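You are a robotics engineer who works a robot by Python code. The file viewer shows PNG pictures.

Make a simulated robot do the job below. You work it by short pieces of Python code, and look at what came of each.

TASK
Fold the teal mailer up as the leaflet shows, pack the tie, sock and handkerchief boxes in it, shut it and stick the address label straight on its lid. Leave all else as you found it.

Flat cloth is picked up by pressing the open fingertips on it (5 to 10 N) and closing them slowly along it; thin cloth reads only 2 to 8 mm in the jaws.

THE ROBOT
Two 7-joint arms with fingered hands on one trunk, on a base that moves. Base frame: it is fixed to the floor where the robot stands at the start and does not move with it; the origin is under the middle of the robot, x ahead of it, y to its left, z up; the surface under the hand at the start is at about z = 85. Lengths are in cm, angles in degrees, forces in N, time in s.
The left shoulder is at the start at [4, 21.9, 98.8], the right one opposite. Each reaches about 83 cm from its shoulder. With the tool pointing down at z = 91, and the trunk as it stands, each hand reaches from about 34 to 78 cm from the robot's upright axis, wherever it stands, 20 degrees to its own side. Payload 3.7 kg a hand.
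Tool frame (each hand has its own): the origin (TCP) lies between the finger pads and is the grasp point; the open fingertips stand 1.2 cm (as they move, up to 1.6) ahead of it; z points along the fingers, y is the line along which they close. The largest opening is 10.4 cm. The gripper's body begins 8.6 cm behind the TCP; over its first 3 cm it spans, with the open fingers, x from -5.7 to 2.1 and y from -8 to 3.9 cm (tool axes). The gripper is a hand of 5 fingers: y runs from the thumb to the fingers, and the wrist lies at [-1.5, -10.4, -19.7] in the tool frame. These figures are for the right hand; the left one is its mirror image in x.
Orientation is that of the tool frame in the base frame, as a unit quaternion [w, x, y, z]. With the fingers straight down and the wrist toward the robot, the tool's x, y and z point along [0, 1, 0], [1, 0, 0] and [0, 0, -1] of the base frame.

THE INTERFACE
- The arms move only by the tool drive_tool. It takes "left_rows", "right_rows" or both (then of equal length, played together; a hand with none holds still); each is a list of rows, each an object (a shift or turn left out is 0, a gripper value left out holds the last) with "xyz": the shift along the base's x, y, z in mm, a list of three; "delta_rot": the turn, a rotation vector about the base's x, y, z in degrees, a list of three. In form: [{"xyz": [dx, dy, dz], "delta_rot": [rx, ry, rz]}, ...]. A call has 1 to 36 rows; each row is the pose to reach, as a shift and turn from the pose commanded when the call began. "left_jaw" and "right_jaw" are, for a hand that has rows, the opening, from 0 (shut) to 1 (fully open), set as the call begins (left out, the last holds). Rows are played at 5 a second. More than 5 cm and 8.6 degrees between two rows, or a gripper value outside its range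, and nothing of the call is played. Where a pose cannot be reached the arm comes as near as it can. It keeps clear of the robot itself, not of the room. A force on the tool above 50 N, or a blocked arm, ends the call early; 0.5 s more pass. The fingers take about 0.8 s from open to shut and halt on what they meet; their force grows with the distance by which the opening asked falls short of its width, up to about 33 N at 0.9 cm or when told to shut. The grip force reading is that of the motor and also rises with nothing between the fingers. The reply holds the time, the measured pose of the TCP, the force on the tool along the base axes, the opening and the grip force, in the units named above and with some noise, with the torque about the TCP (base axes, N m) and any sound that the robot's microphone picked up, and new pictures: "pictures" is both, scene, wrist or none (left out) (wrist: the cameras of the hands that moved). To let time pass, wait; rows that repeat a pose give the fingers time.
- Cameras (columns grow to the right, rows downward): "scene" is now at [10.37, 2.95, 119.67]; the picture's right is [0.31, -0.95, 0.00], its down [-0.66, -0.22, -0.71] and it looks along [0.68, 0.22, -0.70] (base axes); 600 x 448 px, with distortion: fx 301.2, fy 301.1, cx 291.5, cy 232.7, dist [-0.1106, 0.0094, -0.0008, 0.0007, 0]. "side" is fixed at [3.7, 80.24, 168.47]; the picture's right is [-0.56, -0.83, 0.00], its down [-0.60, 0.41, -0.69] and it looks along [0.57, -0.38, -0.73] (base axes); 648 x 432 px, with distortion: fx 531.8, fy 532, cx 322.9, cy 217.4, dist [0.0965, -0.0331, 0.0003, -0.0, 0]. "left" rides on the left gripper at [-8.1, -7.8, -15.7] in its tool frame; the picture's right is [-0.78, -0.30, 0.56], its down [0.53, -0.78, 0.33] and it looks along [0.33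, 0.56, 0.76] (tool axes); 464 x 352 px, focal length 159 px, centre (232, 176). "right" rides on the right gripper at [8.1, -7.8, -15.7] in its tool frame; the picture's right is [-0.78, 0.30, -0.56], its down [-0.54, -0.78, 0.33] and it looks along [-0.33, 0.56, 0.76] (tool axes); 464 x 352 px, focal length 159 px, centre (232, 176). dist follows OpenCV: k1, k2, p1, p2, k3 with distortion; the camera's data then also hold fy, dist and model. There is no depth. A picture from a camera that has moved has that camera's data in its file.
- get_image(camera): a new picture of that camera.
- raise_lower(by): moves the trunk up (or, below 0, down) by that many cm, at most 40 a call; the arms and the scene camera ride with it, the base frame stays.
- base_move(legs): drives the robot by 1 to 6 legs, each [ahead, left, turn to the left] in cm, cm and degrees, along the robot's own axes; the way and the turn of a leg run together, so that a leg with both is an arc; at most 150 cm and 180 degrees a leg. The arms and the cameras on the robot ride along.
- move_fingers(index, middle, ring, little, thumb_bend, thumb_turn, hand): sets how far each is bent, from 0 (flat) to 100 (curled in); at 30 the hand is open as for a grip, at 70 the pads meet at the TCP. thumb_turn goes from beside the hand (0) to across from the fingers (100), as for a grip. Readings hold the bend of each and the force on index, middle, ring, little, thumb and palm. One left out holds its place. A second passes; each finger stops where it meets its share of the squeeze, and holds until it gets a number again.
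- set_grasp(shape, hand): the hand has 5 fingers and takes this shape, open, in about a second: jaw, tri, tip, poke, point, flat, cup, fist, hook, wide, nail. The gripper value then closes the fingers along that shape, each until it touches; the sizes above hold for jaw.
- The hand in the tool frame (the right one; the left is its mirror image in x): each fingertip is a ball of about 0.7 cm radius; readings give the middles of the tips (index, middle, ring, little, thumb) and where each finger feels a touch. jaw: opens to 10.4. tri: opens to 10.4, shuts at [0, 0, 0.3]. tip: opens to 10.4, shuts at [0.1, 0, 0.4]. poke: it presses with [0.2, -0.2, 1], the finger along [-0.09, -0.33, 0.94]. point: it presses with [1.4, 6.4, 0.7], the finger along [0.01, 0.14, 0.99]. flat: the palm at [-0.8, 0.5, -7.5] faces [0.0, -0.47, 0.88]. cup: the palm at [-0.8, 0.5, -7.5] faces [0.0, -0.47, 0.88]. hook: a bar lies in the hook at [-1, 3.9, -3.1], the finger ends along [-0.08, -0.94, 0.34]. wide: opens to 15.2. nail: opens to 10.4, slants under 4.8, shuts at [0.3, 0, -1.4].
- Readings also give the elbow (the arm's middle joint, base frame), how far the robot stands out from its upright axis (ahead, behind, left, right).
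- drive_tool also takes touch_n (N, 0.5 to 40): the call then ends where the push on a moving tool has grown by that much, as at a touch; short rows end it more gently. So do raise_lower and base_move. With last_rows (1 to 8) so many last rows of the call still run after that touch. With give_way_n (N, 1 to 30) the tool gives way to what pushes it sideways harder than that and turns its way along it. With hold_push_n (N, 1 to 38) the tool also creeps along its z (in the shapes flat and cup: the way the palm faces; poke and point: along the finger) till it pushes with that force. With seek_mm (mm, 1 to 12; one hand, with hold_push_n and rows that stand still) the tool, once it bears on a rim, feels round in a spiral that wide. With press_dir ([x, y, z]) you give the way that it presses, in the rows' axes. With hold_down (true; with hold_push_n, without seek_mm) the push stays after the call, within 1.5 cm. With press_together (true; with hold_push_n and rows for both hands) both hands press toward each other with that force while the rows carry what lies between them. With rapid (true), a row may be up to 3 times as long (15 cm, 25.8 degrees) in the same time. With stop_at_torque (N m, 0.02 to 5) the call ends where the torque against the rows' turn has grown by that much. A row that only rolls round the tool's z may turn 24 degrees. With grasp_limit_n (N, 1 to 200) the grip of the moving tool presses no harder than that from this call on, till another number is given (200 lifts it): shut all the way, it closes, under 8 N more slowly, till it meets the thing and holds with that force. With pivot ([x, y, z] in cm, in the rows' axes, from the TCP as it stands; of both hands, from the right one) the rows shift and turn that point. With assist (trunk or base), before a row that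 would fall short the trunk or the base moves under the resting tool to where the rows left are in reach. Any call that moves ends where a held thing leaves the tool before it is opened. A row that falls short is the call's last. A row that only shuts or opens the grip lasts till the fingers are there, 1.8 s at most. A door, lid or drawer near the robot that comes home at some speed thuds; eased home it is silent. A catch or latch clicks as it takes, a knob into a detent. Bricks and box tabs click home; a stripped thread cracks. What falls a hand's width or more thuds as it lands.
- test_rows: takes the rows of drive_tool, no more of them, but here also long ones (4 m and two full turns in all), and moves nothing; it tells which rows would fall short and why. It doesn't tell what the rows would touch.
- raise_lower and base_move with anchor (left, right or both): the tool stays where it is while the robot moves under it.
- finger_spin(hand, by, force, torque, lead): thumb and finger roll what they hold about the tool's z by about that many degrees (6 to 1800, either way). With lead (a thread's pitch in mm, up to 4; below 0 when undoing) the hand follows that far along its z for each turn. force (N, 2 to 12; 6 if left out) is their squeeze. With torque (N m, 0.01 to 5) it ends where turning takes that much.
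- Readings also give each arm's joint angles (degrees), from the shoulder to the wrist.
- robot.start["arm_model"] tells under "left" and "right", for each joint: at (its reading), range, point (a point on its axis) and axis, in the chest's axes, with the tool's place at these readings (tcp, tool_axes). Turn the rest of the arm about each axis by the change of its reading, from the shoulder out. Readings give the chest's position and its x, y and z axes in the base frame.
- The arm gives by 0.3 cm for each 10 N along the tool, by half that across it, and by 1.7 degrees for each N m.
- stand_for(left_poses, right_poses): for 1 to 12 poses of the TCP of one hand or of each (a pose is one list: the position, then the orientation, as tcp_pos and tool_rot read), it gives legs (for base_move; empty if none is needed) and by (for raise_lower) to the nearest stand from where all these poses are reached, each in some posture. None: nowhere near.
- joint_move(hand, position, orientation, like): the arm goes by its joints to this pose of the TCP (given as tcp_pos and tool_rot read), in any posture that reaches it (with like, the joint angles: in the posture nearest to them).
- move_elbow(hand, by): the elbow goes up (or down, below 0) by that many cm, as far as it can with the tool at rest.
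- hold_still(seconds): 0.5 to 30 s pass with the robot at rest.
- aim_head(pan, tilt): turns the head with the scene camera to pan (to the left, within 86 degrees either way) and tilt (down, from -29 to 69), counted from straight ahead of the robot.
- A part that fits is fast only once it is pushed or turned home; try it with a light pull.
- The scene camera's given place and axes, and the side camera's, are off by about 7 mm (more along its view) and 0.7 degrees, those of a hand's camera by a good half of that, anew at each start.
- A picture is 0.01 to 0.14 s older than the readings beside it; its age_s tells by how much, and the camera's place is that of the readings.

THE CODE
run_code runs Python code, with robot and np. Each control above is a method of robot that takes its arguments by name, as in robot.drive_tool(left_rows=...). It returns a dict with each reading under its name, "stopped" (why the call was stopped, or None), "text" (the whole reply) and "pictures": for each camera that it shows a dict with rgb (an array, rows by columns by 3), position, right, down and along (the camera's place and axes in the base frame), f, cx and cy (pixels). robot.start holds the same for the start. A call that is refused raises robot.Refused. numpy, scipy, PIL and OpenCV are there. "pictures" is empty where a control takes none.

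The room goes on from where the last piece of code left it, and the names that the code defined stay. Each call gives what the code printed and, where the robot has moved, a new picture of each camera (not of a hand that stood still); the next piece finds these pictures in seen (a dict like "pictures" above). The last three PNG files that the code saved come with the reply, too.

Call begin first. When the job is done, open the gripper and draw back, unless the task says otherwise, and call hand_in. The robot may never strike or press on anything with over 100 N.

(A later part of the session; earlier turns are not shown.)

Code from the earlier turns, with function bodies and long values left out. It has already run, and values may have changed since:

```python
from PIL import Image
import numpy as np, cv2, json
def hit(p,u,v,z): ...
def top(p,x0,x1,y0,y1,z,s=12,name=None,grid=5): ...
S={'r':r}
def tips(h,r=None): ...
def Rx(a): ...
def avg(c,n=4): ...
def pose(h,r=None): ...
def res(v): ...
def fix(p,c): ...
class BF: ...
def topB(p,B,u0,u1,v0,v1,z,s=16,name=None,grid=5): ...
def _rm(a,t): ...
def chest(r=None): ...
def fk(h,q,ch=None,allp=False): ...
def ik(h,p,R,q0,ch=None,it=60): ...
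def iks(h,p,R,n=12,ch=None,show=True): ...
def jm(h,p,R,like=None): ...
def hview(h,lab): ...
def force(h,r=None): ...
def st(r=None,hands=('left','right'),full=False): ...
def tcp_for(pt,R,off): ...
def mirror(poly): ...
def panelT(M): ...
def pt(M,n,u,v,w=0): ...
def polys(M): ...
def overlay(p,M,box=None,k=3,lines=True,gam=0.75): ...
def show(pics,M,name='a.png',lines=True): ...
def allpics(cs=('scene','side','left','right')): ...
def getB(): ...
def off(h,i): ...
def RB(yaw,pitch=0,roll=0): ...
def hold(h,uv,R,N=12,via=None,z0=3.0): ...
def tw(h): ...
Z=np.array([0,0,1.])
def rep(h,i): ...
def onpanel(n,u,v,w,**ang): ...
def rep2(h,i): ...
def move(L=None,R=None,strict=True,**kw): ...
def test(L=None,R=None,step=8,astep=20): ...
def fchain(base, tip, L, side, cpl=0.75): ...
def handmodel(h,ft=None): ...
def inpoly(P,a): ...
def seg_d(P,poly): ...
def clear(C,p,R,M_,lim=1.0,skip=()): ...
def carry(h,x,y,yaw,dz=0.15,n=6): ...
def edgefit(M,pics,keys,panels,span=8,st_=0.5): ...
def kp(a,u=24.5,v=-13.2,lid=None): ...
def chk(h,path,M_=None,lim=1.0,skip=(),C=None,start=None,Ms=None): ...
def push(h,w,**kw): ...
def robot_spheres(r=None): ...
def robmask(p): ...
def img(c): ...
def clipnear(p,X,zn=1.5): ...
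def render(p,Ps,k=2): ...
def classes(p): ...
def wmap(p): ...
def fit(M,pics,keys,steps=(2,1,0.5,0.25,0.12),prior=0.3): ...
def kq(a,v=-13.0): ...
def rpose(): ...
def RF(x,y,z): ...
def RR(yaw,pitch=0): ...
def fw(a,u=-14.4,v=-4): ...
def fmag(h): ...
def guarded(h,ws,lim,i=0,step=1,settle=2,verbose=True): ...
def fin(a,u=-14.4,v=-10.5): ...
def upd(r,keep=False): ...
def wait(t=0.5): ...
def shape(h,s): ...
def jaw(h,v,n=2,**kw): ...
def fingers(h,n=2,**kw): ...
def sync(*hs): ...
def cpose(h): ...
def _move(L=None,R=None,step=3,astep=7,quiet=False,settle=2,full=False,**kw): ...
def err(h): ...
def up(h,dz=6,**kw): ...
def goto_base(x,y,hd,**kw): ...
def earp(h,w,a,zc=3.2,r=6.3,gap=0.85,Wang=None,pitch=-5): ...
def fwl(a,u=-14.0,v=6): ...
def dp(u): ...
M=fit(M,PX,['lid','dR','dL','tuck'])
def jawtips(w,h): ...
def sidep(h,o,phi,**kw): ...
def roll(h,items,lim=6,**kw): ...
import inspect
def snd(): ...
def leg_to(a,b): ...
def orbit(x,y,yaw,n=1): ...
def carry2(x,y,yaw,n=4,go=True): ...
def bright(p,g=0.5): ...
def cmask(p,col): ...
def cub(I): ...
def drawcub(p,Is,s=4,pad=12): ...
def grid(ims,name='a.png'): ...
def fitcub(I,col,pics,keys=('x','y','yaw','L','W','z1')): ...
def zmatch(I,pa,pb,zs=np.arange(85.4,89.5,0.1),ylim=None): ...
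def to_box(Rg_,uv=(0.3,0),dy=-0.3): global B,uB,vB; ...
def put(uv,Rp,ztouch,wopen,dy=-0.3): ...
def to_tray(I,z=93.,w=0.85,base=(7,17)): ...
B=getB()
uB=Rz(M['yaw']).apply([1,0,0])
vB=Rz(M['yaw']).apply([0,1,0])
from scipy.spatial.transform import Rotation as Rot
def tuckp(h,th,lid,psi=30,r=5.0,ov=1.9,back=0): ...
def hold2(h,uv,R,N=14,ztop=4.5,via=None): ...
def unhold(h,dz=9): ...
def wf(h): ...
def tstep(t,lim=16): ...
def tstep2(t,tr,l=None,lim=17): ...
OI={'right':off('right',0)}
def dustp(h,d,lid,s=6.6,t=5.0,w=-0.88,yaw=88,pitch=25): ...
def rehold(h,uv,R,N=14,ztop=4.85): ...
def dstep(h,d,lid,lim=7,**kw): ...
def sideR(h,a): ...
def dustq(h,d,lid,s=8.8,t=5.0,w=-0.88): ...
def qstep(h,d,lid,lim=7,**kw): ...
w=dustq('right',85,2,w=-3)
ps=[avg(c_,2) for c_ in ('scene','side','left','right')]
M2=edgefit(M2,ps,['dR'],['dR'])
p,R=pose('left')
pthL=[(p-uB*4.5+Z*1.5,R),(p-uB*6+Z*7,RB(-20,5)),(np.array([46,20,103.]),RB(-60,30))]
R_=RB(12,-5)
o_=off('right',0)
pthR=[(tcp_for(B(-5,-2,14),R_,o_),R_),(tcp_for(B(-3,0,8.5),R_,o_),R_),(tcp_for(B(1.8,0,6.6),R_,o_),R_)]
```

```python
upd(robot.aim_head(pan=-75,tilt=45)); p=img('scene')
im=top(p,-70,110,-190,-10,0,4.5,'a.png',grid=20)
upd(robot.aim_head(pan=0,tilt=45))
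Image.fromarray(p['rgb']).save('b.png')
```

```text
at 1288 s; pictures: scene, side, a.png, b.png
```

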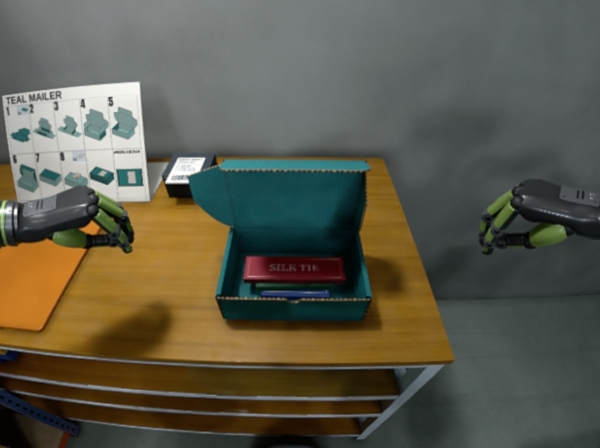

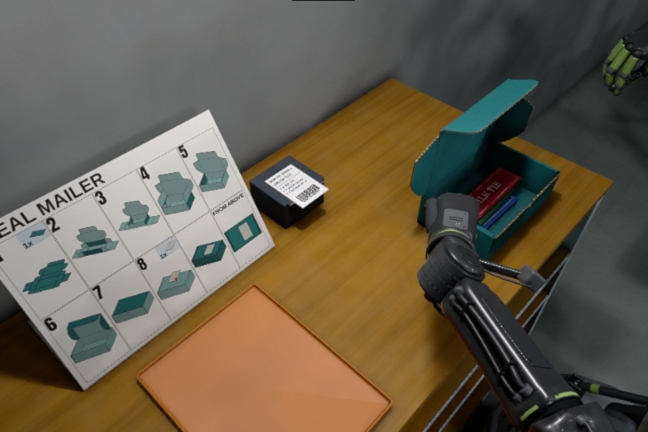

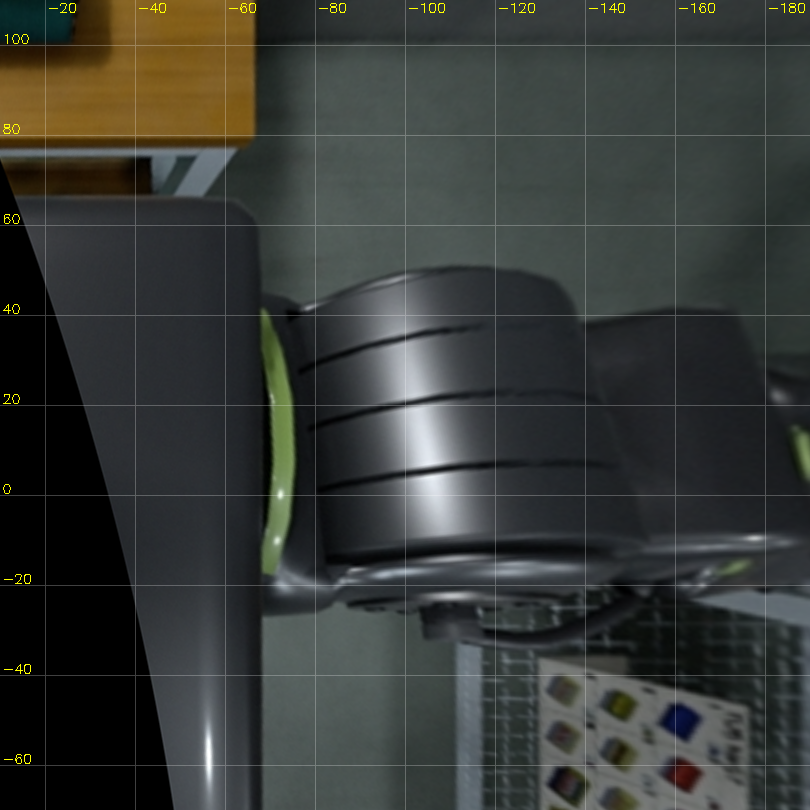

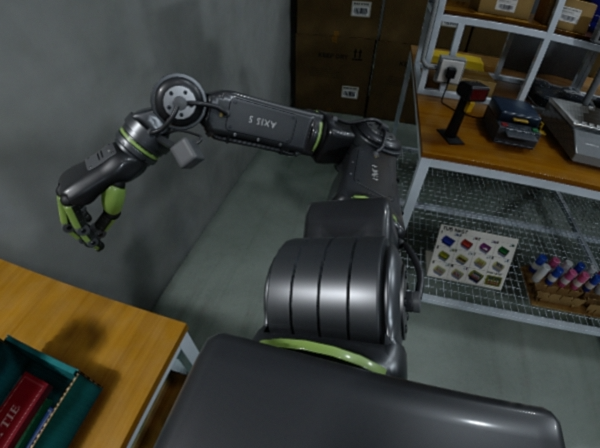

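```python
for z in (75,85,92): print(z,hit(p,417,156,z),hit(p,598,185,z))
print('foot',hit(p,410,298,15),hit(p,410,298,0))
q0=np.array(S['r']['right_joint angles']); q1=np.array([58,55,-28,125,95,-80,10.])
for t in np.linspace(0,1,9):
    P,Rt,pts,_=fk('right',q0+(q1-q0)*t,allp=True); print(np.round(P),np.round(pts[3]),np.round(pts[5]))
P,Rt=fk('right',q0); print(P,pose('right')[0])
```

```text
75 [  -8.84 -123.72   75.  ] [ -82.72 -129.     75.  ]
85 [  -5.66 -105.62   85.  ] [ -67.33 -110.03   85.  ]
92 [ -3.43 -92.96  92.  ] [-56.56 -96.75  92.  ]
foot [ -22.91 -100.89   15.  ] [ -27.06 -111.68    0.  ]
[ 44. -32. 106.] [ 10. -59. 110.] [ 34. -46. 121.]
[ 45. -28. 114.] [ 11. -59. 113.] [ 34. -45. 123.]
[ 47. -24. 122.] [ 12. -59. 116.] [ 35. -43. 125.]
[ 50. -23. 129.] [ 15. -59. 118.] [ 36. -40. 127.]
[ 54. -23. 131.] [ 18. -58. 118.] [ 37. -38. 127.]
[ 57. -23. 128.] [ 22. -57. 117.] [ 38. -35. 127.]
[ 57. -22. 121.] [ 25. -56. 115.] [ 39. -33. 127.]
[ 53. -20. 113.] [ 27. -54. 111.] [ 39. -33. 126.]
[ 45. -20. 108.] [ 27. -53. 106.] [ 40. -33. 125.]
[ 43.82 -32.33 106.15] [ 43.93 -32.17 106.08]
at 1288 s; pictures: none, as the robot has not moved
```

```python
tg=(np.array([42,-52,108.]),RB(15,10))
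ok=test(R=(tg[0],cpose('right')[1]))
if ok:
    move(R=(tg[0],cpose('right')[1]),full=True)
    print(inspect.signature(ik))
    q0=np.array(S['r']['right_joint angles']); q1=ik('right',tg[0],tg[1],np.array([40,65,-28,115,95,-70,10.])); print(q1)
```

```text
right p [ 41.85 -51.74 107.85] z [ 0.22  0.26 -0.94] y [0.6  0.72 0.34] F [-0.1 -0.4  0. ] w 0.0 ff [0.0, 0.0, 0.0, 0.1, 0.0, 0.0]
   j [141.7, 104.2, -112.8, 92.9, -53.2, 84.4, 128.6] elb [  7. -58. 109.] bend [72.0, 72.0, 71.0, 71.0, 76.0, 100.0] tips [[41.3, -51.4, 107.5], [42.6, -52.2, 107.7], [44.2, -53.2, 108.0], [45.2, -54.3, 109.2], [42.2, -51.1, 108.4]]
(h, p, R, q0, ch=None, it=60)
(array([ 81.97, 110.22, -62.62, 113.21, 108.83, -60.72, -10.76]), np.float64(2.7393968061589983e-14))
at 1291 s; pictures: scene, right, side
```

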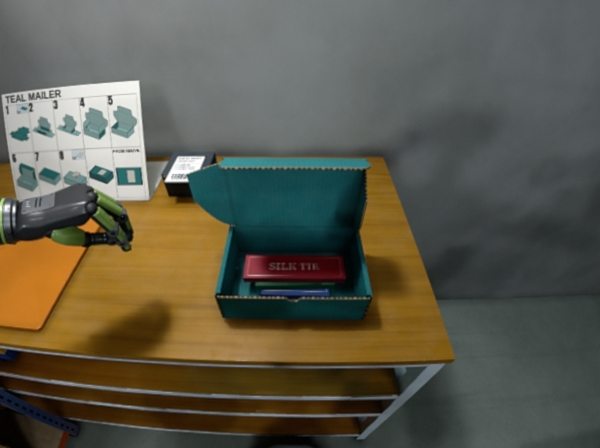

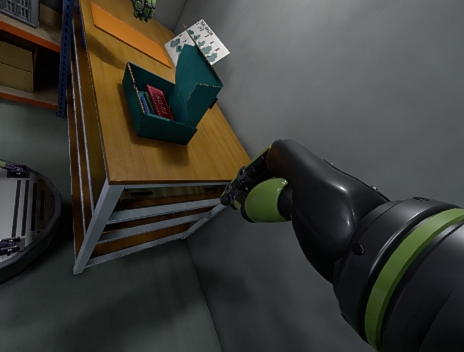

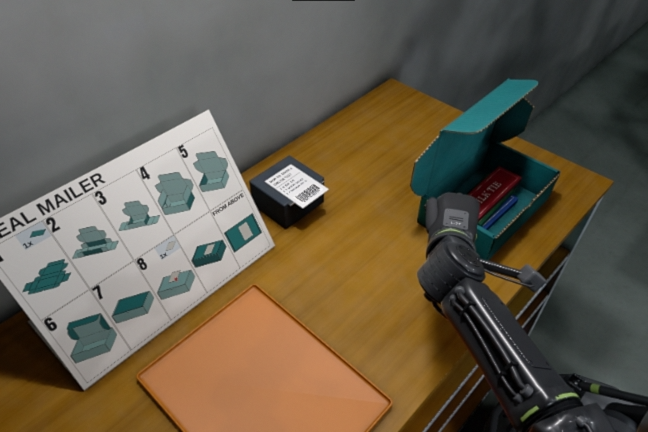

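```python
q1=np.array([42,72,-22,118,88,-82,22.])
P1,R1=fk('right',q1); print(P1,R1[:,2],R1[:,1])
Ps=np.array([fk('right',q0+(q1-q0)*t)[0] for t in np.linspace(0,1,9)]); print(Ps.round())
if Ps[:,1].max()<-30 and Ps[:,2].min()>97:
    jm('right',P1,Rot.from_matrix(R1),like=q1); sync('right'); print(test(R=pthR))
```

```text
[ 47.03 -34.5  100.27] [-0.17  0.16 -0.97] [ 0.93  0.34 -0.1 ]
[[ 42. -52. 108.]
 [ 47. -47. 117.]
 [ 51. -44. 126.]
 [ 55. -43. 132.]
 [ 59. -44. 133.]
 [ 62. -44. 128.]
 [ 62. -42. 118.]
 [ 57. -38. 107.]
 [ 47. -34. 100.]]
right p [ 47.08 -34.35 100.21] z [-0.16  0.16 -0.97] y [ 0.93  0.34 -0.1 ] F [-1.1 -0.1  0.5] w 0.0 ff [0.0, 0.0, 0.0, 0.1, 0.1, 0.0]
   j [42.3, 73.1, -22.7, 118.0, 88.9, -81.0, 21.7] elb [ 18. -57. 108.] bend [73.0, 72.0, 71.0, 71.0, 76.0, 100.0] tips [[46.6, -33.7, 100.1], [47.4, -35.1, 99.8], [48.4, -36.8, 99.6], [49.2, -38.2, 100.5], [47.9, -34.0, 100.4]]
True
at 1297 s; pictures: scene, right, side
```

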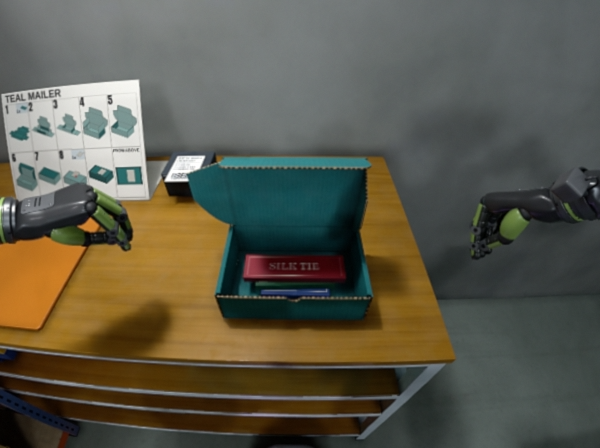

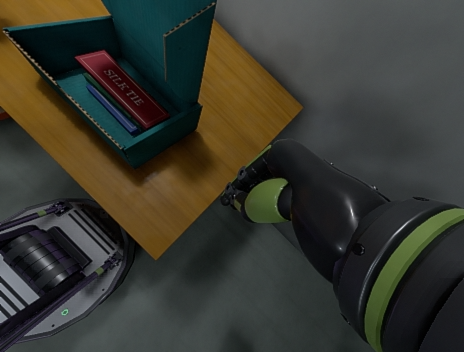

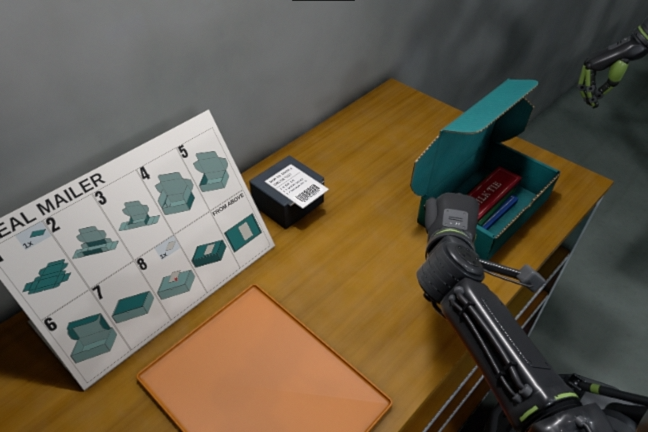

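```python
R_=RB(12,-5); o_=off('right',0)
pthR=[(np.array([44,-20,100.]),R_),(tcp_for(B(-5,-2,13),R_,o_),R_),(tcp_for(B(-3,0,8.5),R_,o_),R_),(tcp_for(B(1.6,0,6.6),R_,o_),R_)]
chk('right',pthR,lim=1.0); assert test(R=pthR); move(R=pthR,step=1.5,quiet=True); print(force('right').round(1))
def press(h,uv,R,N=14,ztop=4.85):
    k={'left':'L','right':'R'}[h]; o=off(h,0)
    move(**{k:(tcp_for(B(uv[0],uv[1],ztop+0.1),R,o),R)},step=0.4,touch_n=2.5,settle=0,quiet=True); assert S['r']['stopped']
    p,_=pose(h); move(**{k:(p,pose(h)[1])},hold_push_n=N,press_dir=[0,0,-1],hold_down=True,settle=8,full=True)
    print([B.inv(t).round(1).tolist() for t in tips(h)])
press('right',(1.6,0),R_)
print(S['r']['left_fingertips'])
ps=allpics(); M2=fit(M,ps,['lid','tuck','dL']); M.update(M2); show(ps,M2,'a.png',lines=True)
print(clear(handmodel('right'),*pose('right'),{**M,'dL':130},2,skip=('base',)))
OI['left']=off('left',0)
def dustr(h,d,lid,s=8.3,t=5.3,w=-0.88):
    sg=-1 if h=='right' else 1; n='dR' if h=='right' else 'dL'
    P=onpanel(n,16+s,sg*(11.65+t),w,**{n:d,'lid':lid}); R=RB(-sg*np.interp(d,[0,30,75,130],[97,92,88,42]),55)
    return (tcp_for(P,R,OI[h]),R)
seq=[(M['dL'],M['lid']),(15,8),(30,10),(45,10),(60,10),(75,8),(90,5),(104,2),(116,0),(128,-2)]
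s0=dustr('left',M['dL'],M['lid'],w=-2.3); pre=(s0[0]+vB*6,s0[1])
path=[(np.array([52,26,103.]),RB(-80,45)),pre,s0]+[dustr('left',d,l) for d,l in seq]
print(test(L=path))
chk('left',path,lim=1.0,Ms=[dict(dL=M['dL'],lid=M['lid'])]*3+[dict(dL=d,lid=l) for d,l in seq])
print(pre[0],pre[0]+pre[1].apply([1.5,-10.4,-19.7]))
```

```text
seg 3 {'middle/lid': 0.8, 'ring/lid': 0.8, 'palm/lid': 0.6}
[ 0.3 -0.2 -0.1]
  > right_still pressing with: 14
right p [54.26 -5.91 90.63] z [-0.08 -0.01 -1.  ] y [ 0.97  0.21 -0.08] F [-0.5  0.  13. ] w 0.0 ff [0.0, 0.0, 0.1, 0.1, 0.1, 0.0]
   j [73.3, 23.0, -76.2, 106.1, 47.3, -87.6, 66.0] elb [ 39. -38. 106.] bend [73.0, 72.0, 71.0, 71.0, 76.0, 100.0] tips [[53.8, -5.4, 90.6], [54.5, -6.8, 90.5], [55.2, -8.6, 90.6], [55.9, -9.9, 91.8], [55.2, -5.7, 90.8]]
[[1.4, -0.1, 5.6], [2.1, -1.6, 5.5], [2.8, -3.3, 5.6], [3.5, -4.6, 6.8], [2.7, -0.5, 5.8]]
[[-0.61, -0.24, 0.22], [1.14, 0.02, 0.22], [2.77, 0.41, 0.01], [4.31, 0.61, -1.27], [0.07, 1.15, -0.41]]
{'lid': 2.5, 'tuck': 69.0, 'dL': 4.6}
['index/lid 1.8', 'middle/lid 1.1', 'ring/lid 1.1', 'little/lid 1.4', 'palm/lid 1.0']
left hand would fall short: row 4 (row 4: joint 6 at its end (1 is at the shoulder); short by 0.6 cm and 1.0 degrees; another posture of the arm reaches the last pose; with assist the robot looks for a place from which the rows are in reach)
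left fingertips at the last pose, as now bent (base frame): [[54.3, 15.8, 101.5], [55.2, 17.2, 101.7], [56.2, 18.6, 102.1], [56.2, 20.3, 103.0], [54.8, 16.2, 102.9]]
False
  seg 3 {'index/dL': -0.0, 'thumb/dL': 0.6}
  seg 4 {'index/dL': -0.0, 'thumb/dL': 0.6}
  seg 5 {'index/dL': -0.0, 'thumb/dL': 0.6}
  seg 6 {'index/dL': -0.0, 'thumb/dL': 0.4}
  seg 7 {'index/dL': -0.0, 'middle/dL': 0.7, 'thumb/dL': 0.2}
  seg 8 {'index/dL': -0.0, 'middle/dL': 0.3, 'thumb/dL': -0.1, 'ring/dL': 0.8}
  seg 9 {'index/dL': -0.0, 'middle/dL': 0.3, 'ring/dL': 0.6, 'thumb/dL': -0.1}
  seg 10 {'index/dL': -0.0, 'middle/dL': 0.2, 'ring/dL': 0.5, 'thumb/dL': -0.2}
  seg 11 {'index/dL': -0.0, 'middle/dL': 0.1, 'ring/dL': 0.4, 'thumb/dL': -0.2}
  seg 12 {'index/dL': -0.0, 'middle/dL': 0.1, 'ring/dL': 0.3, 'thumb/dL': -0.2}
[ 62.88  17.86 101.64] [ 66.7   39.68 104.42]
at 1308 s; pictures: scene, right, side, a.png
```

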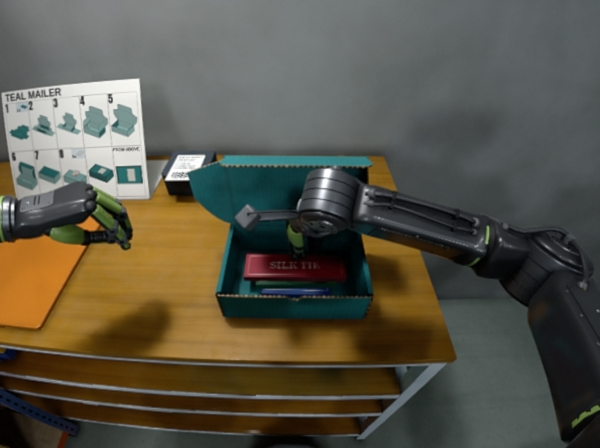

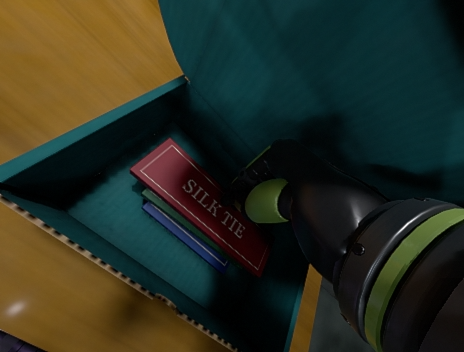

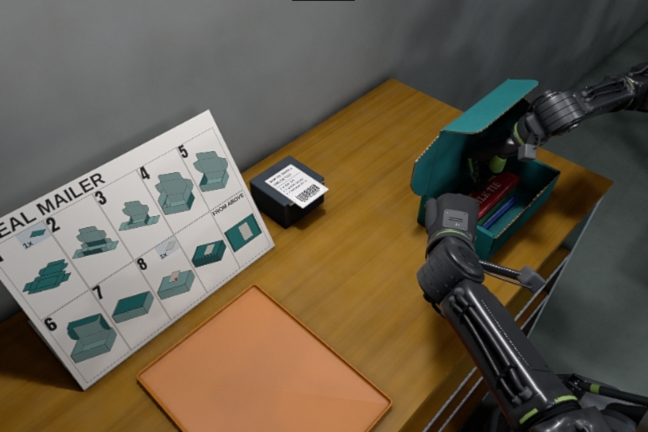

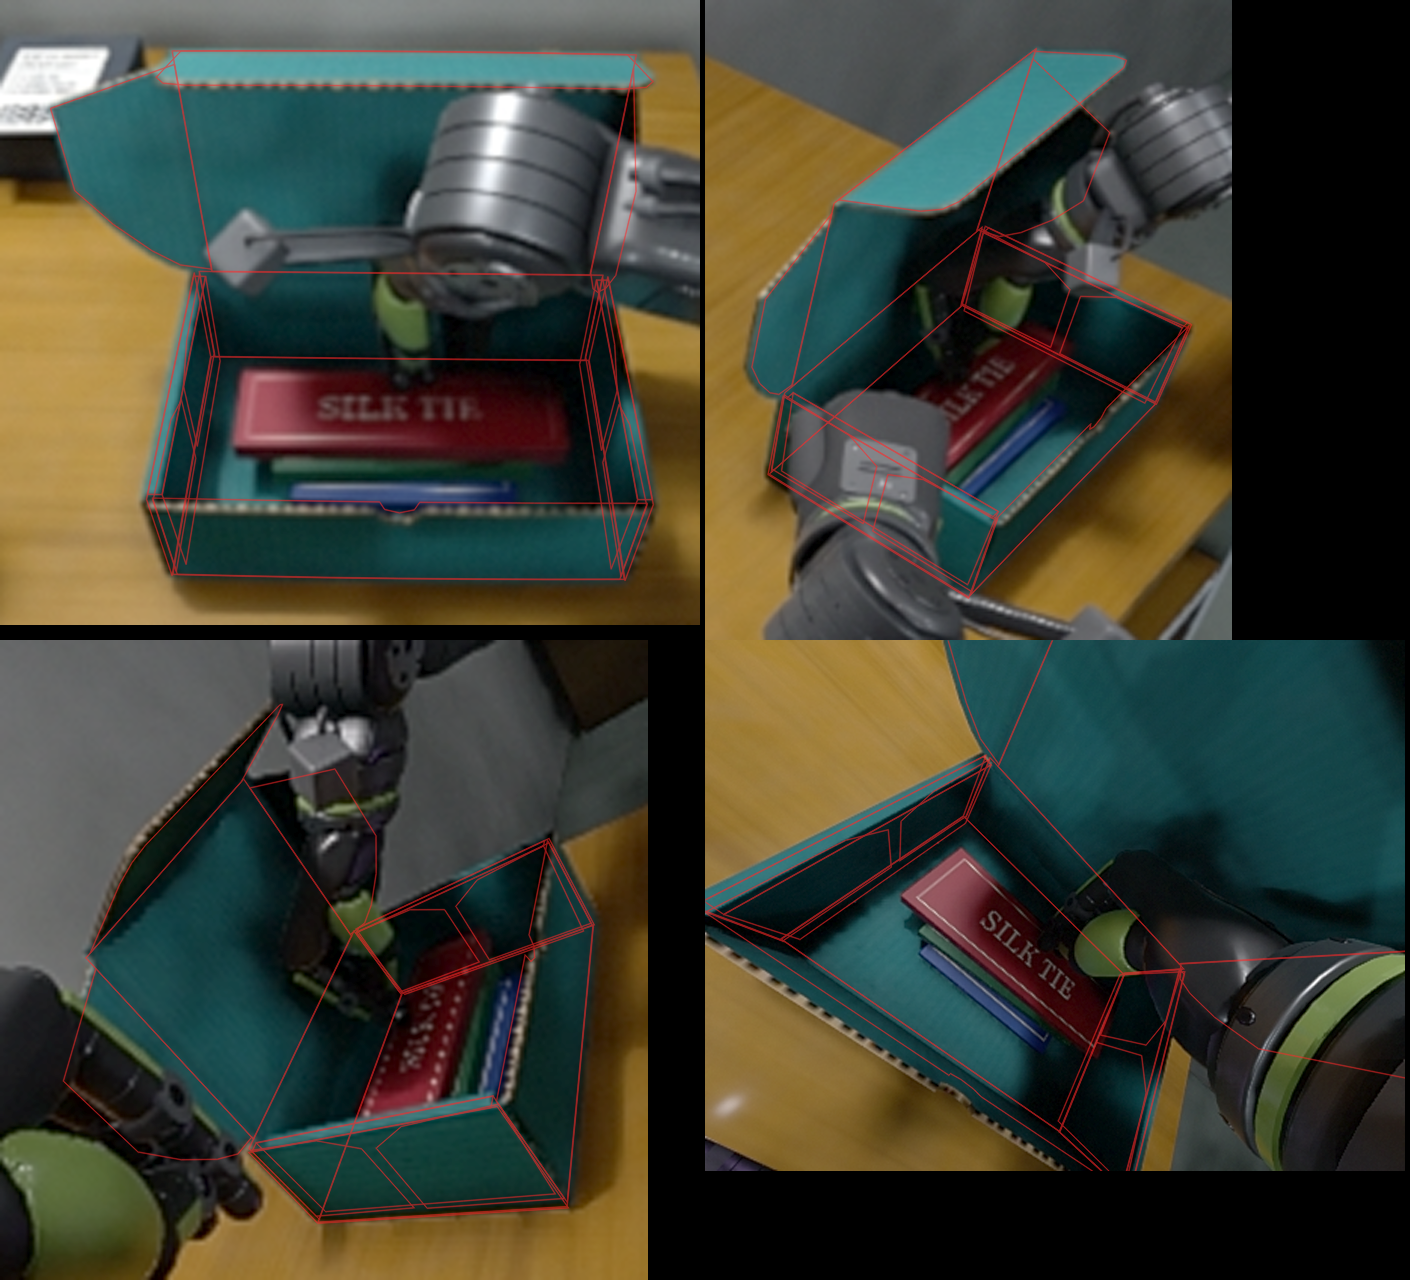

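```python
def dustr(h,d,lid,s=8.3,t=5.3,w=-0.88):
    sg=-1 if h=='right' else 1; n='dR' if h=='right' else 'dL'
    P=onpanel(n,16+s,sg*(11.65+t),w,**{n:d,'lid':lid}); R=RB(-sg*np.interp(d,[0,30,75,130],[87,87,85,42]),50)
    return (tcp_for(P,R,OI[h]),R)
s0=dustr('left',M['dL'],M['lid'],w=-2.3); pre=(s0[0]+vB*4.5,s0[1])
path=[(np.array([52,23,103.]),RB(-75,45)),pre,s0]+[dustr('left',d,l) for d,l in seq]
ok=test(L=path)
chk('left',path[:5],lim=1.0,Ms=[dict(dL=M['dL'],lid=M['lid'])]*3+[dict(dL=d,lid=l) for d,l in seq])
def rstep(h,d,lid,lim=7,**kw):
    w=dustr(h,d,lid,**kw); tgt=w[0]+w[1].apply(OI[h])
    push(h,w,step=0.7,astep=5,settle=2); e=tgt-tips(h)[0]
    print(d,'err',e.round(1),end=' '); rep2(h,0); M.update({('dR' if h=='right' else 'dL'):d,'lid':lid})
    return wf(h)<lim
if ok:
    move(L=path[:2],quiet=True); OI['left']=off('left',0); move(L=s0,step=1,touch_n=2,full=True)
    for d,l in seq[1:6]:
        if not rstep('left',d,l): break
    ps=allpics(); M2=fit(M,ps,['lid','tuck','dL']); show(ps,M2,'a.png',lines=True)
```

```text
seg 3 {'index/dL': -0.0, 'thumb/dL': 0.4}
  seg 4 {'index/dL': -0.0, 'thumb/dL': 0.6}
  > right_still pressing with: 14
left p [ 62.84  11.86 101.66] z [ 0.04 -0.76 -0.65] y [ 0.04 -0.64  0.76] F [0.3 0.2 0.2] w 0.0 ff [0.0, 0.0, 0.0, 0.1, 0.0, 0.0]
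   j [61.8, 36.7, -42.5, 54.6, 139.9, -82.2, -80.6] elb [ 34.  35. 103.] bend [72.0, 72.0, 71.0, 71.0, 79.0, 100.0] tips [[62.2, 11.8, 101.3], [64.0, 11.7, 101.5], [65.6, 11.7, 102.0], [67.1, 12.7, 103.0], [62.9, 11.4, 102.8]]
15 err [ 0.  -0.1 -0.1] [ 6.76 17.13 16.2 ] F [ 0.3 -0.3 -0.3] [0.0, 0.0, 0.0, 0.0, 0.1, 0.0] None []
30 err [-0. -0. -0.] [ 5.15 16.68 15.87] F [ 3.3 -0.1  0.7] [0.0, 0.0, 0.0, 0.0, 0.1, 0.0] None []
45 err [-0.1 -0.1 -0.1] [ 3.95 16.09 15.75] F [2.6 1.  0.4] [0.0, 0.1, 0.0, 0.0, 0.0, 0.0] None []
60 err [ 0.  -0.1 -0.1] [ 2.88 15.16 15.57] F [1.6 1.4 0.4] [0.0, 0.0, 0.0, 0.0, 0.0, 0.0] None []
75 err [ 0.1 -0.1 -0. ] [ 2.34 14.   15.64] F [1.  2.3 0. ] [0.0, 0.1, 0.0, 0.1, 0.0, 0.0] None []
{'lid': 8.5, 'tuck': 66.4, 'dL': 76.4}
at 1320 s; pictures: scene, left, side, a.png
```

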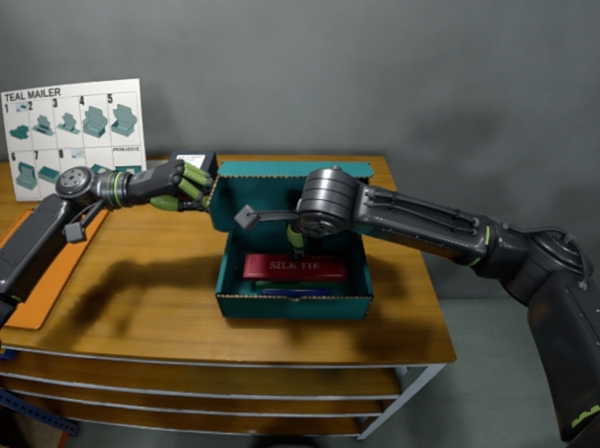

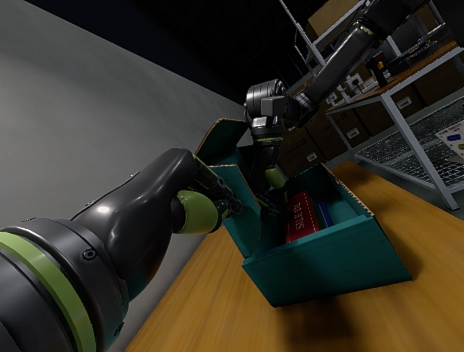

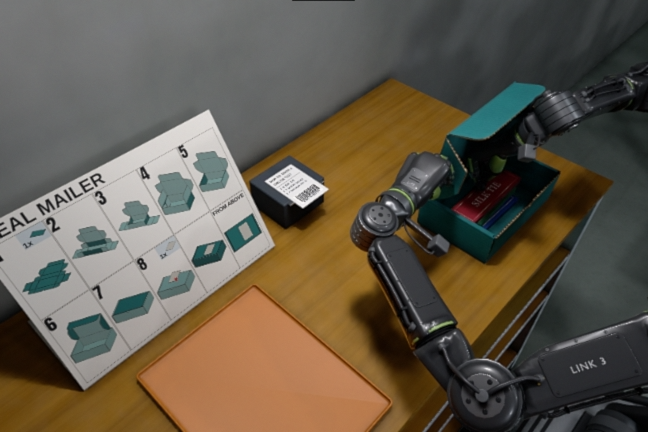

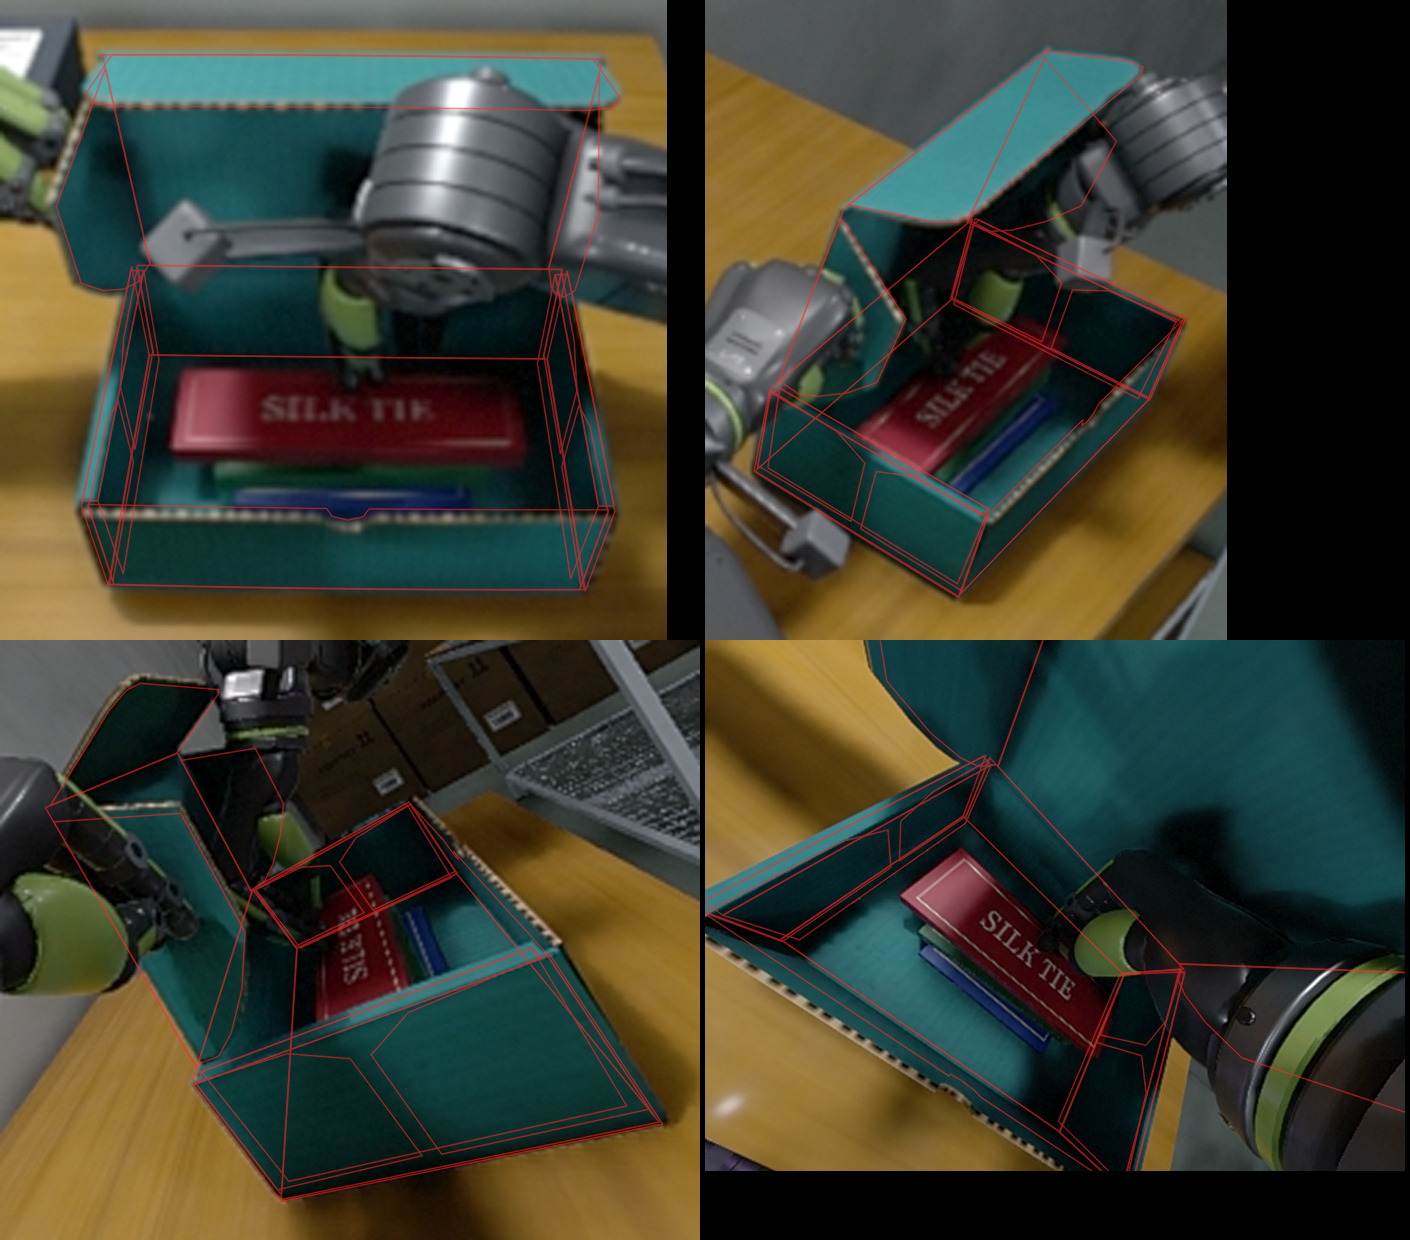

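```python
for d,l in [(90,5),(104,2),(116,0),(125,-2)]:
    if not rstep('left',d,l): break
for d,l in [(110,1),(95,2)]: rstep('left',d,l)
w=dustr('left',85,2,w=-3); move(L=w,step=1,quiet=True)
ps=[avg(c_,2) for c_ in ('scene','side','left','right')]; M2=fit({**M,'dL':90},ps,['lid','tuck','dL']); M2=edgefit(M2,ps,['dL'],['dL']); show(ps,M2,'a.png',lines=True); M.update(M2)
```

```text
90 err [-0.1  0.3 -0.1] [ 2.5  12.21 15.96] F [ 0.5  1.8 -0.5] [0.0, 0.1, 0.0, 0.0, 0.0, 0.0] None []
104 err [-0.1  0.3 -0.2] [ 2.84 10.97 16.36] F [ 0.   1.7 -0.3] [0.0, 0.1, 0.0, 0.0, 0.1, 0.0] None []
116 err [ 0.1  0.2 -0.2] [ 3.18  9.87 16.59] F [-0.8  3.1 -0.1] [0.0, 0.4, 0.1, 0.1, 0.1, 0.0] None []
125 err [-0.1  0.3 -0.1] [ 3.94  9.08 16.64] F [-1.3  1.1  0.4] [0.0, 0.0, 0.1, 0.0, 0.1, 0.0] None []
110 err [ 0.1  0.3 -0.2] [ 2.93 10.38 16.44] F [-0.2  0.8 -0.3] [0.0, 0.1, 0.0, 0.0, 0.1, 0.1] None []
95 err [ 0.   0.2 -0.1] [ 2.78 11.83 16.25] F [0.2 0.5 0.3] [0.0, 0.0, 0.1, 0.1, 0.0, 0.0] None []
{'lid': -0.5, 'tuck': 67.9, 'dL': 90.0}
edge {'dL': 91.5}
at 1336 s; pictures: scene, left, side, a.png
```

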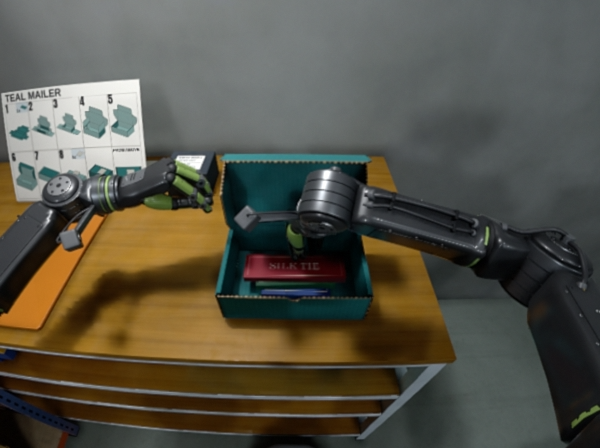

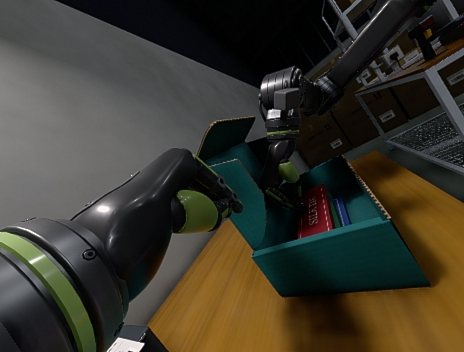

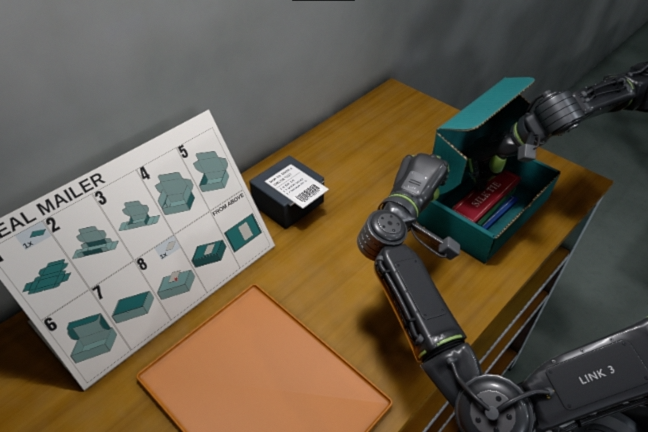

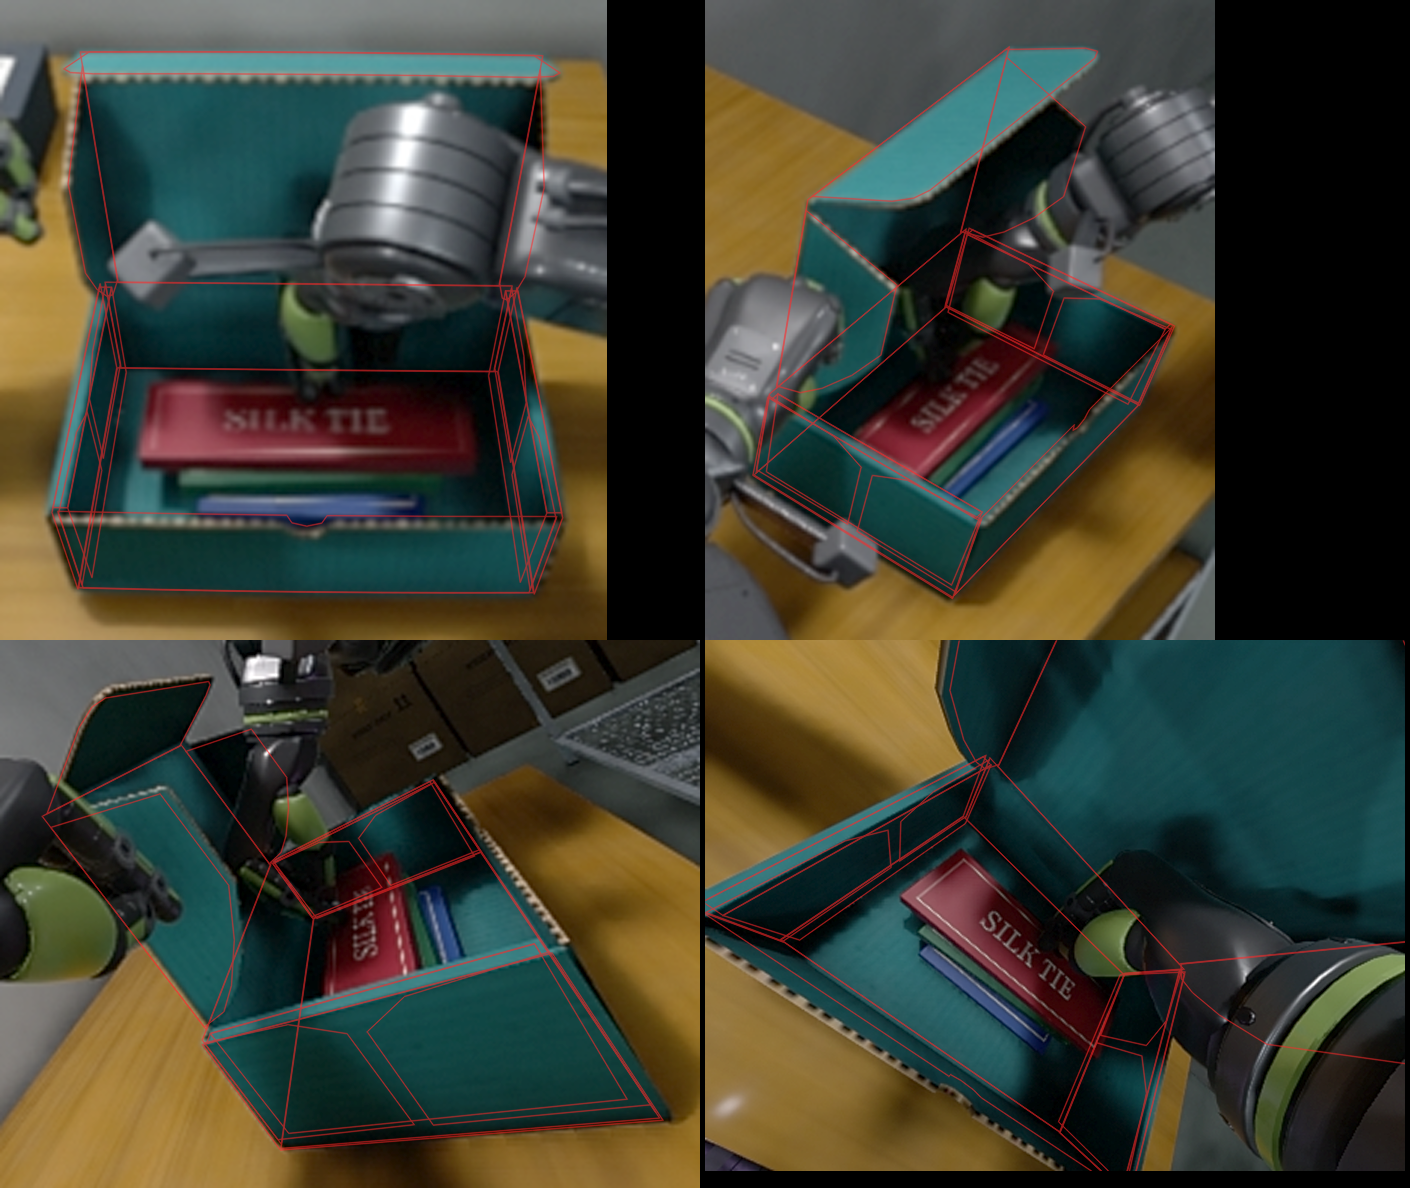

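```python
for d,l in [(95,0),(112,0),(122,-1),(128,-2),(112,0),(97,0)]: rstep('left',d,l)
w=dustr('left',85,0,w=-3); move(L=w,step=1,quiet=True)
ps=[avg(c_,2) for c_ in ('scene','side','left','right')]; M2=fit({**M,'dL':92},ps,['lid','tuck','dL']); M2=edgefit(M2,ps,['dL'],['dL']); M.update(M2)
Rb=RB(-90,45); ob=off('left',0)
bs=lambda du: (tcp_for(B(8.3+0.85+du,7.5,5.5),Rb,ob),Rb)
p,R=cpose('left')
pthL=[(p+vB*5,R),(bs(2)[0]+vB*11+Z*4,Rb),(bs(2)[0]+vB*7,Rb),bs(1.5)]
chk('left',pthL+[bs(0.3)],lim=1.2); print(test(L=pthL+[bs(0)]))
sync('right'); p,R=pose('right')
pthR=[(p+Z*1.5-uB*0.5,R),(p-uB*5+Z*3,R),(p-uB*7+Z*8,RB(20,5)),(p-uB*9+Z*15-vB*3,RB(25,5))]
chk('right',pthR,lim=1.0); print(test(R=pthR))
```

```text
95 err [ 0.2  0.2 -0. ] [ 2.85 11.85 16.4 ] F [-0.1  0.7  0.2] [0.0, 0.1, 0.0, 0.0, 0.0, 0.0] None []
112 err [ 0.1  0.2 -0. ] [ 3.04 10.29 16.4 ] F [-0.1  1.9  0.1] [0.1, 0.0, 0.0, 0.1, 0.0, 0.0] None []
122 err [-0.1  0.3 -0.2] [ 3.67  9.31 16.64] F [-0.6  2.6 -0.1] [0.0, 0.0, 0.0, 0.0, 0.1, 0.1] None []
128 err [ 0.2  0.3 -0.1] [ 3.77  8.82 16.62] F [-1.4  2.1  0.5] [0.1, 0.1, 0.1, 0.0, 0.0, 0.0] None []
112 err [ 0.1  0.2 -0. ] [ 3.08 10.23 16.37] F [-0.4  0.9 -0.3] [0.0, 0.1, 0.0, 0.0, 0.1, 0.1] None []
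97 err [-0.   0.5 -0.2] [ 3.11 11.42 16.61] F [-0.2  0.3 -0.2] [0.1, 0.1, 0.1, 0.0, 0.0, 0.0] None []
{'lid': -1.0, 'tuck': 67.9, 'dL': 97.5}
edge {'dL': 99.5}
  seg 3 {'index/lid': 1.0, 'palm/lid': 0.5, 'index/dL': 1.1, 'palm/dL': 0.5, 'thumb/K': 1.2, 'thumb/eKL': 1.2}
  seg 4 {'index/K': 0.2, 'thumb/K': -0.0, 'index/lid': -0.2, 'thumb/lid': 0.2, 'palm/lid': -0.7, 'thumb/eKL': -0.0, 'thumb/oL': 0.1, 'thumb/sL': 0.4, 'thumb/iL': 0.4, 'index/dL': -0.1, 'thumb/dL': 0.3, 'palm/dL': -0.7}
True
True
at 1351 s; pictures: scene, side
```

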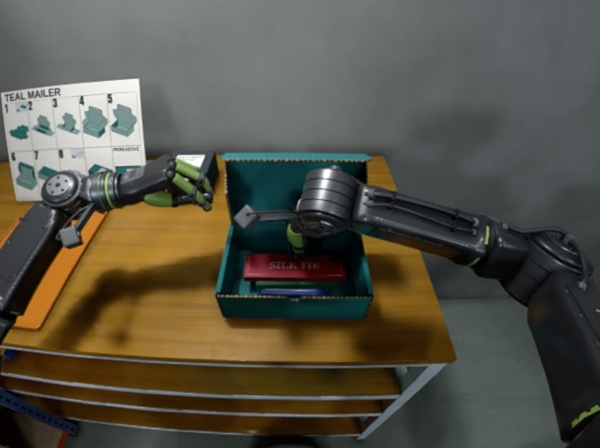

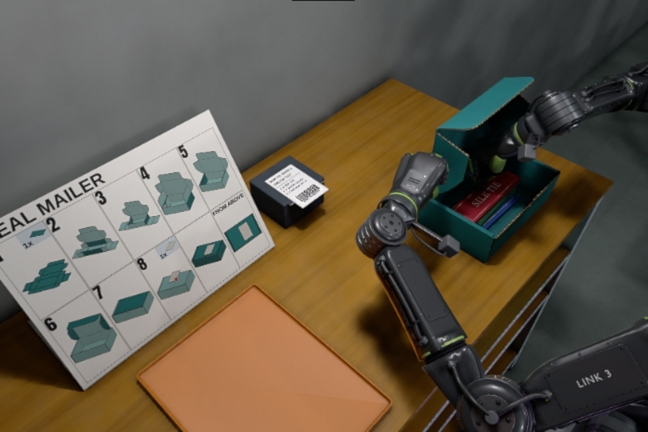

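```python
M['dL']=98
move(L=pthL,step=2,quiet=True)
sync('right'); move(R=pthR[0],step=0.8,quiet=True); sync('right'); p,R=pose('right')
move(R=pthR[1:],step=2,full=True)
OR2=off('right',2); print(S['r']['right_fingertips'])
def closep(lid,th,r=None,v=5.5,w=-0.9,tilt=28):
    ang=dict(lid=lid,tuck=th); gam=M['K']+lid-90+th
    lag=np.interp(gam,[67,170],[-15,35]); r=np.interp(lag,[-15,35],[4.8,4.15]) if r is None else r
    P=onpanel('tuck',31.8+r,v,w,**ang); d=onpanel('tuck',32.8+r,v,w,**ang)-P; n=onpanel('tuck',31.8+r,v,w-1,**ang)-P
    R0=Rot.from_matrix(np.c_[np.cross(-d,-n),-d,-n])      # z into the tuck, y toward the crease
    R=Rot.from_rotvec(d*np.radians(-tilt))*R0*Rx(lag)
    return (tcp_for(P,R,OR2),R)
for a in [(0,68),(70,103)]:
    p,R=closep(*a); print(B.inv(p),R.apply([0,0,1]),R.apply([0,1,0]),p+R.apply([-1.5,-10.4,-19.7]))
CS=[(M['lid'],M['tuck']),(8,75),(16,82),(27,89),(38,93),(48,97),(57,100),(63,103),(67,103),(71,103)]
s0=closep(M['lid'],M['tuck'],w=-3)
path=[(s0[0]+Z*1-uB*8,s0[1]),s0]+[closep(*a) for a in CS]
print(test(R=path))
chk('right',path,lim=0.8,Ms=[dict(lid=M['lid'],tuck=M['tuck'])]*2+[dict(lid=a,tuck=b) for a,b in CS])
```

```text
right p [ 45.39  -8.8  105.49] z [ 0.08  0.04 -1.  ] y [0.9  0.42 0.09] F [-0.  -0.1  0. ] w 0.0 ff [0.1, 0.0, 0.0, 0.1, 0.1, 0.0]
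   j [84.6, 31.9, -61.2, 131.5, 63.0, -97.5, 65.1] elb [ 38. -42. 113.] bend [73.0, 72.0, 71.0, 71.0, 76.0, 100.0] tips [[44.9, -8.4, 105.4], [45.8, -9.7, 105.3], [46.9, -11.2, 105.5], [47.7, -12.4, 106.8], [46.2, -8.4, 105.9]]
[[0.63, -0.29, 0.1], [-0.96, 0.03, 0.16], [-2.79, 0.41, -0.01], [-4.21, 0.67, -1.23], [0.0, 0.9, -0.28]]
[ 4.61  8.02 27.74] [-0.1   0.45 -0.89] [ 0.98 -0.12 -0.17] [ 48.44  -6.26 131.28]
[-9.48  7.86  9.52] [ 0.64  0.39 -0.67] [0.61 0.27 0.74] [24.71 -9.21 99.89]
True
  seg 2 {'ring/tuck': -0.0, 'middle/tuck': 0.6, 'little/tuck': 0.4}
  seg 3 {'middle/tuck': 0.6, 'ring/tuck': -0.1, 'little/tuck': 0.4}
  seg 4 {'middle/tuck': 0.6, 'ring/tuck': -0.1, 'little/tuck': 0.4}
  seg 5 {'middle/tuck': 0.6, 'ring/tuck': -0.1, 'little/tuck': 0.3}
  seg 6 {'middle/tuck': 0.7, 'ring/tuck': -0.1, 'little/tuck': 0.2}
  seg 7 {'middle/tuck': 0.7, 'ring/tuck': -0.1, 'little/tuck': 0.2}
  seg 8 {'middle/tuck': 0.8, 'ring/tuck': -0.1, 'little/tuck': 0.1}
  seg 9 {'ring/tuck': -0.0, 'little/tuck': 0.1}
  seg 10 {'ring/tuck': -0.0, 'little/tuck': 0.1}
  seg 11 {'ring/tuck': -0.0, 'little/tuck': 0.1, 'middle/F': 0.4, 'ring/F': 0.5}
at 1362 s; pictures: scene, right, left, side
```

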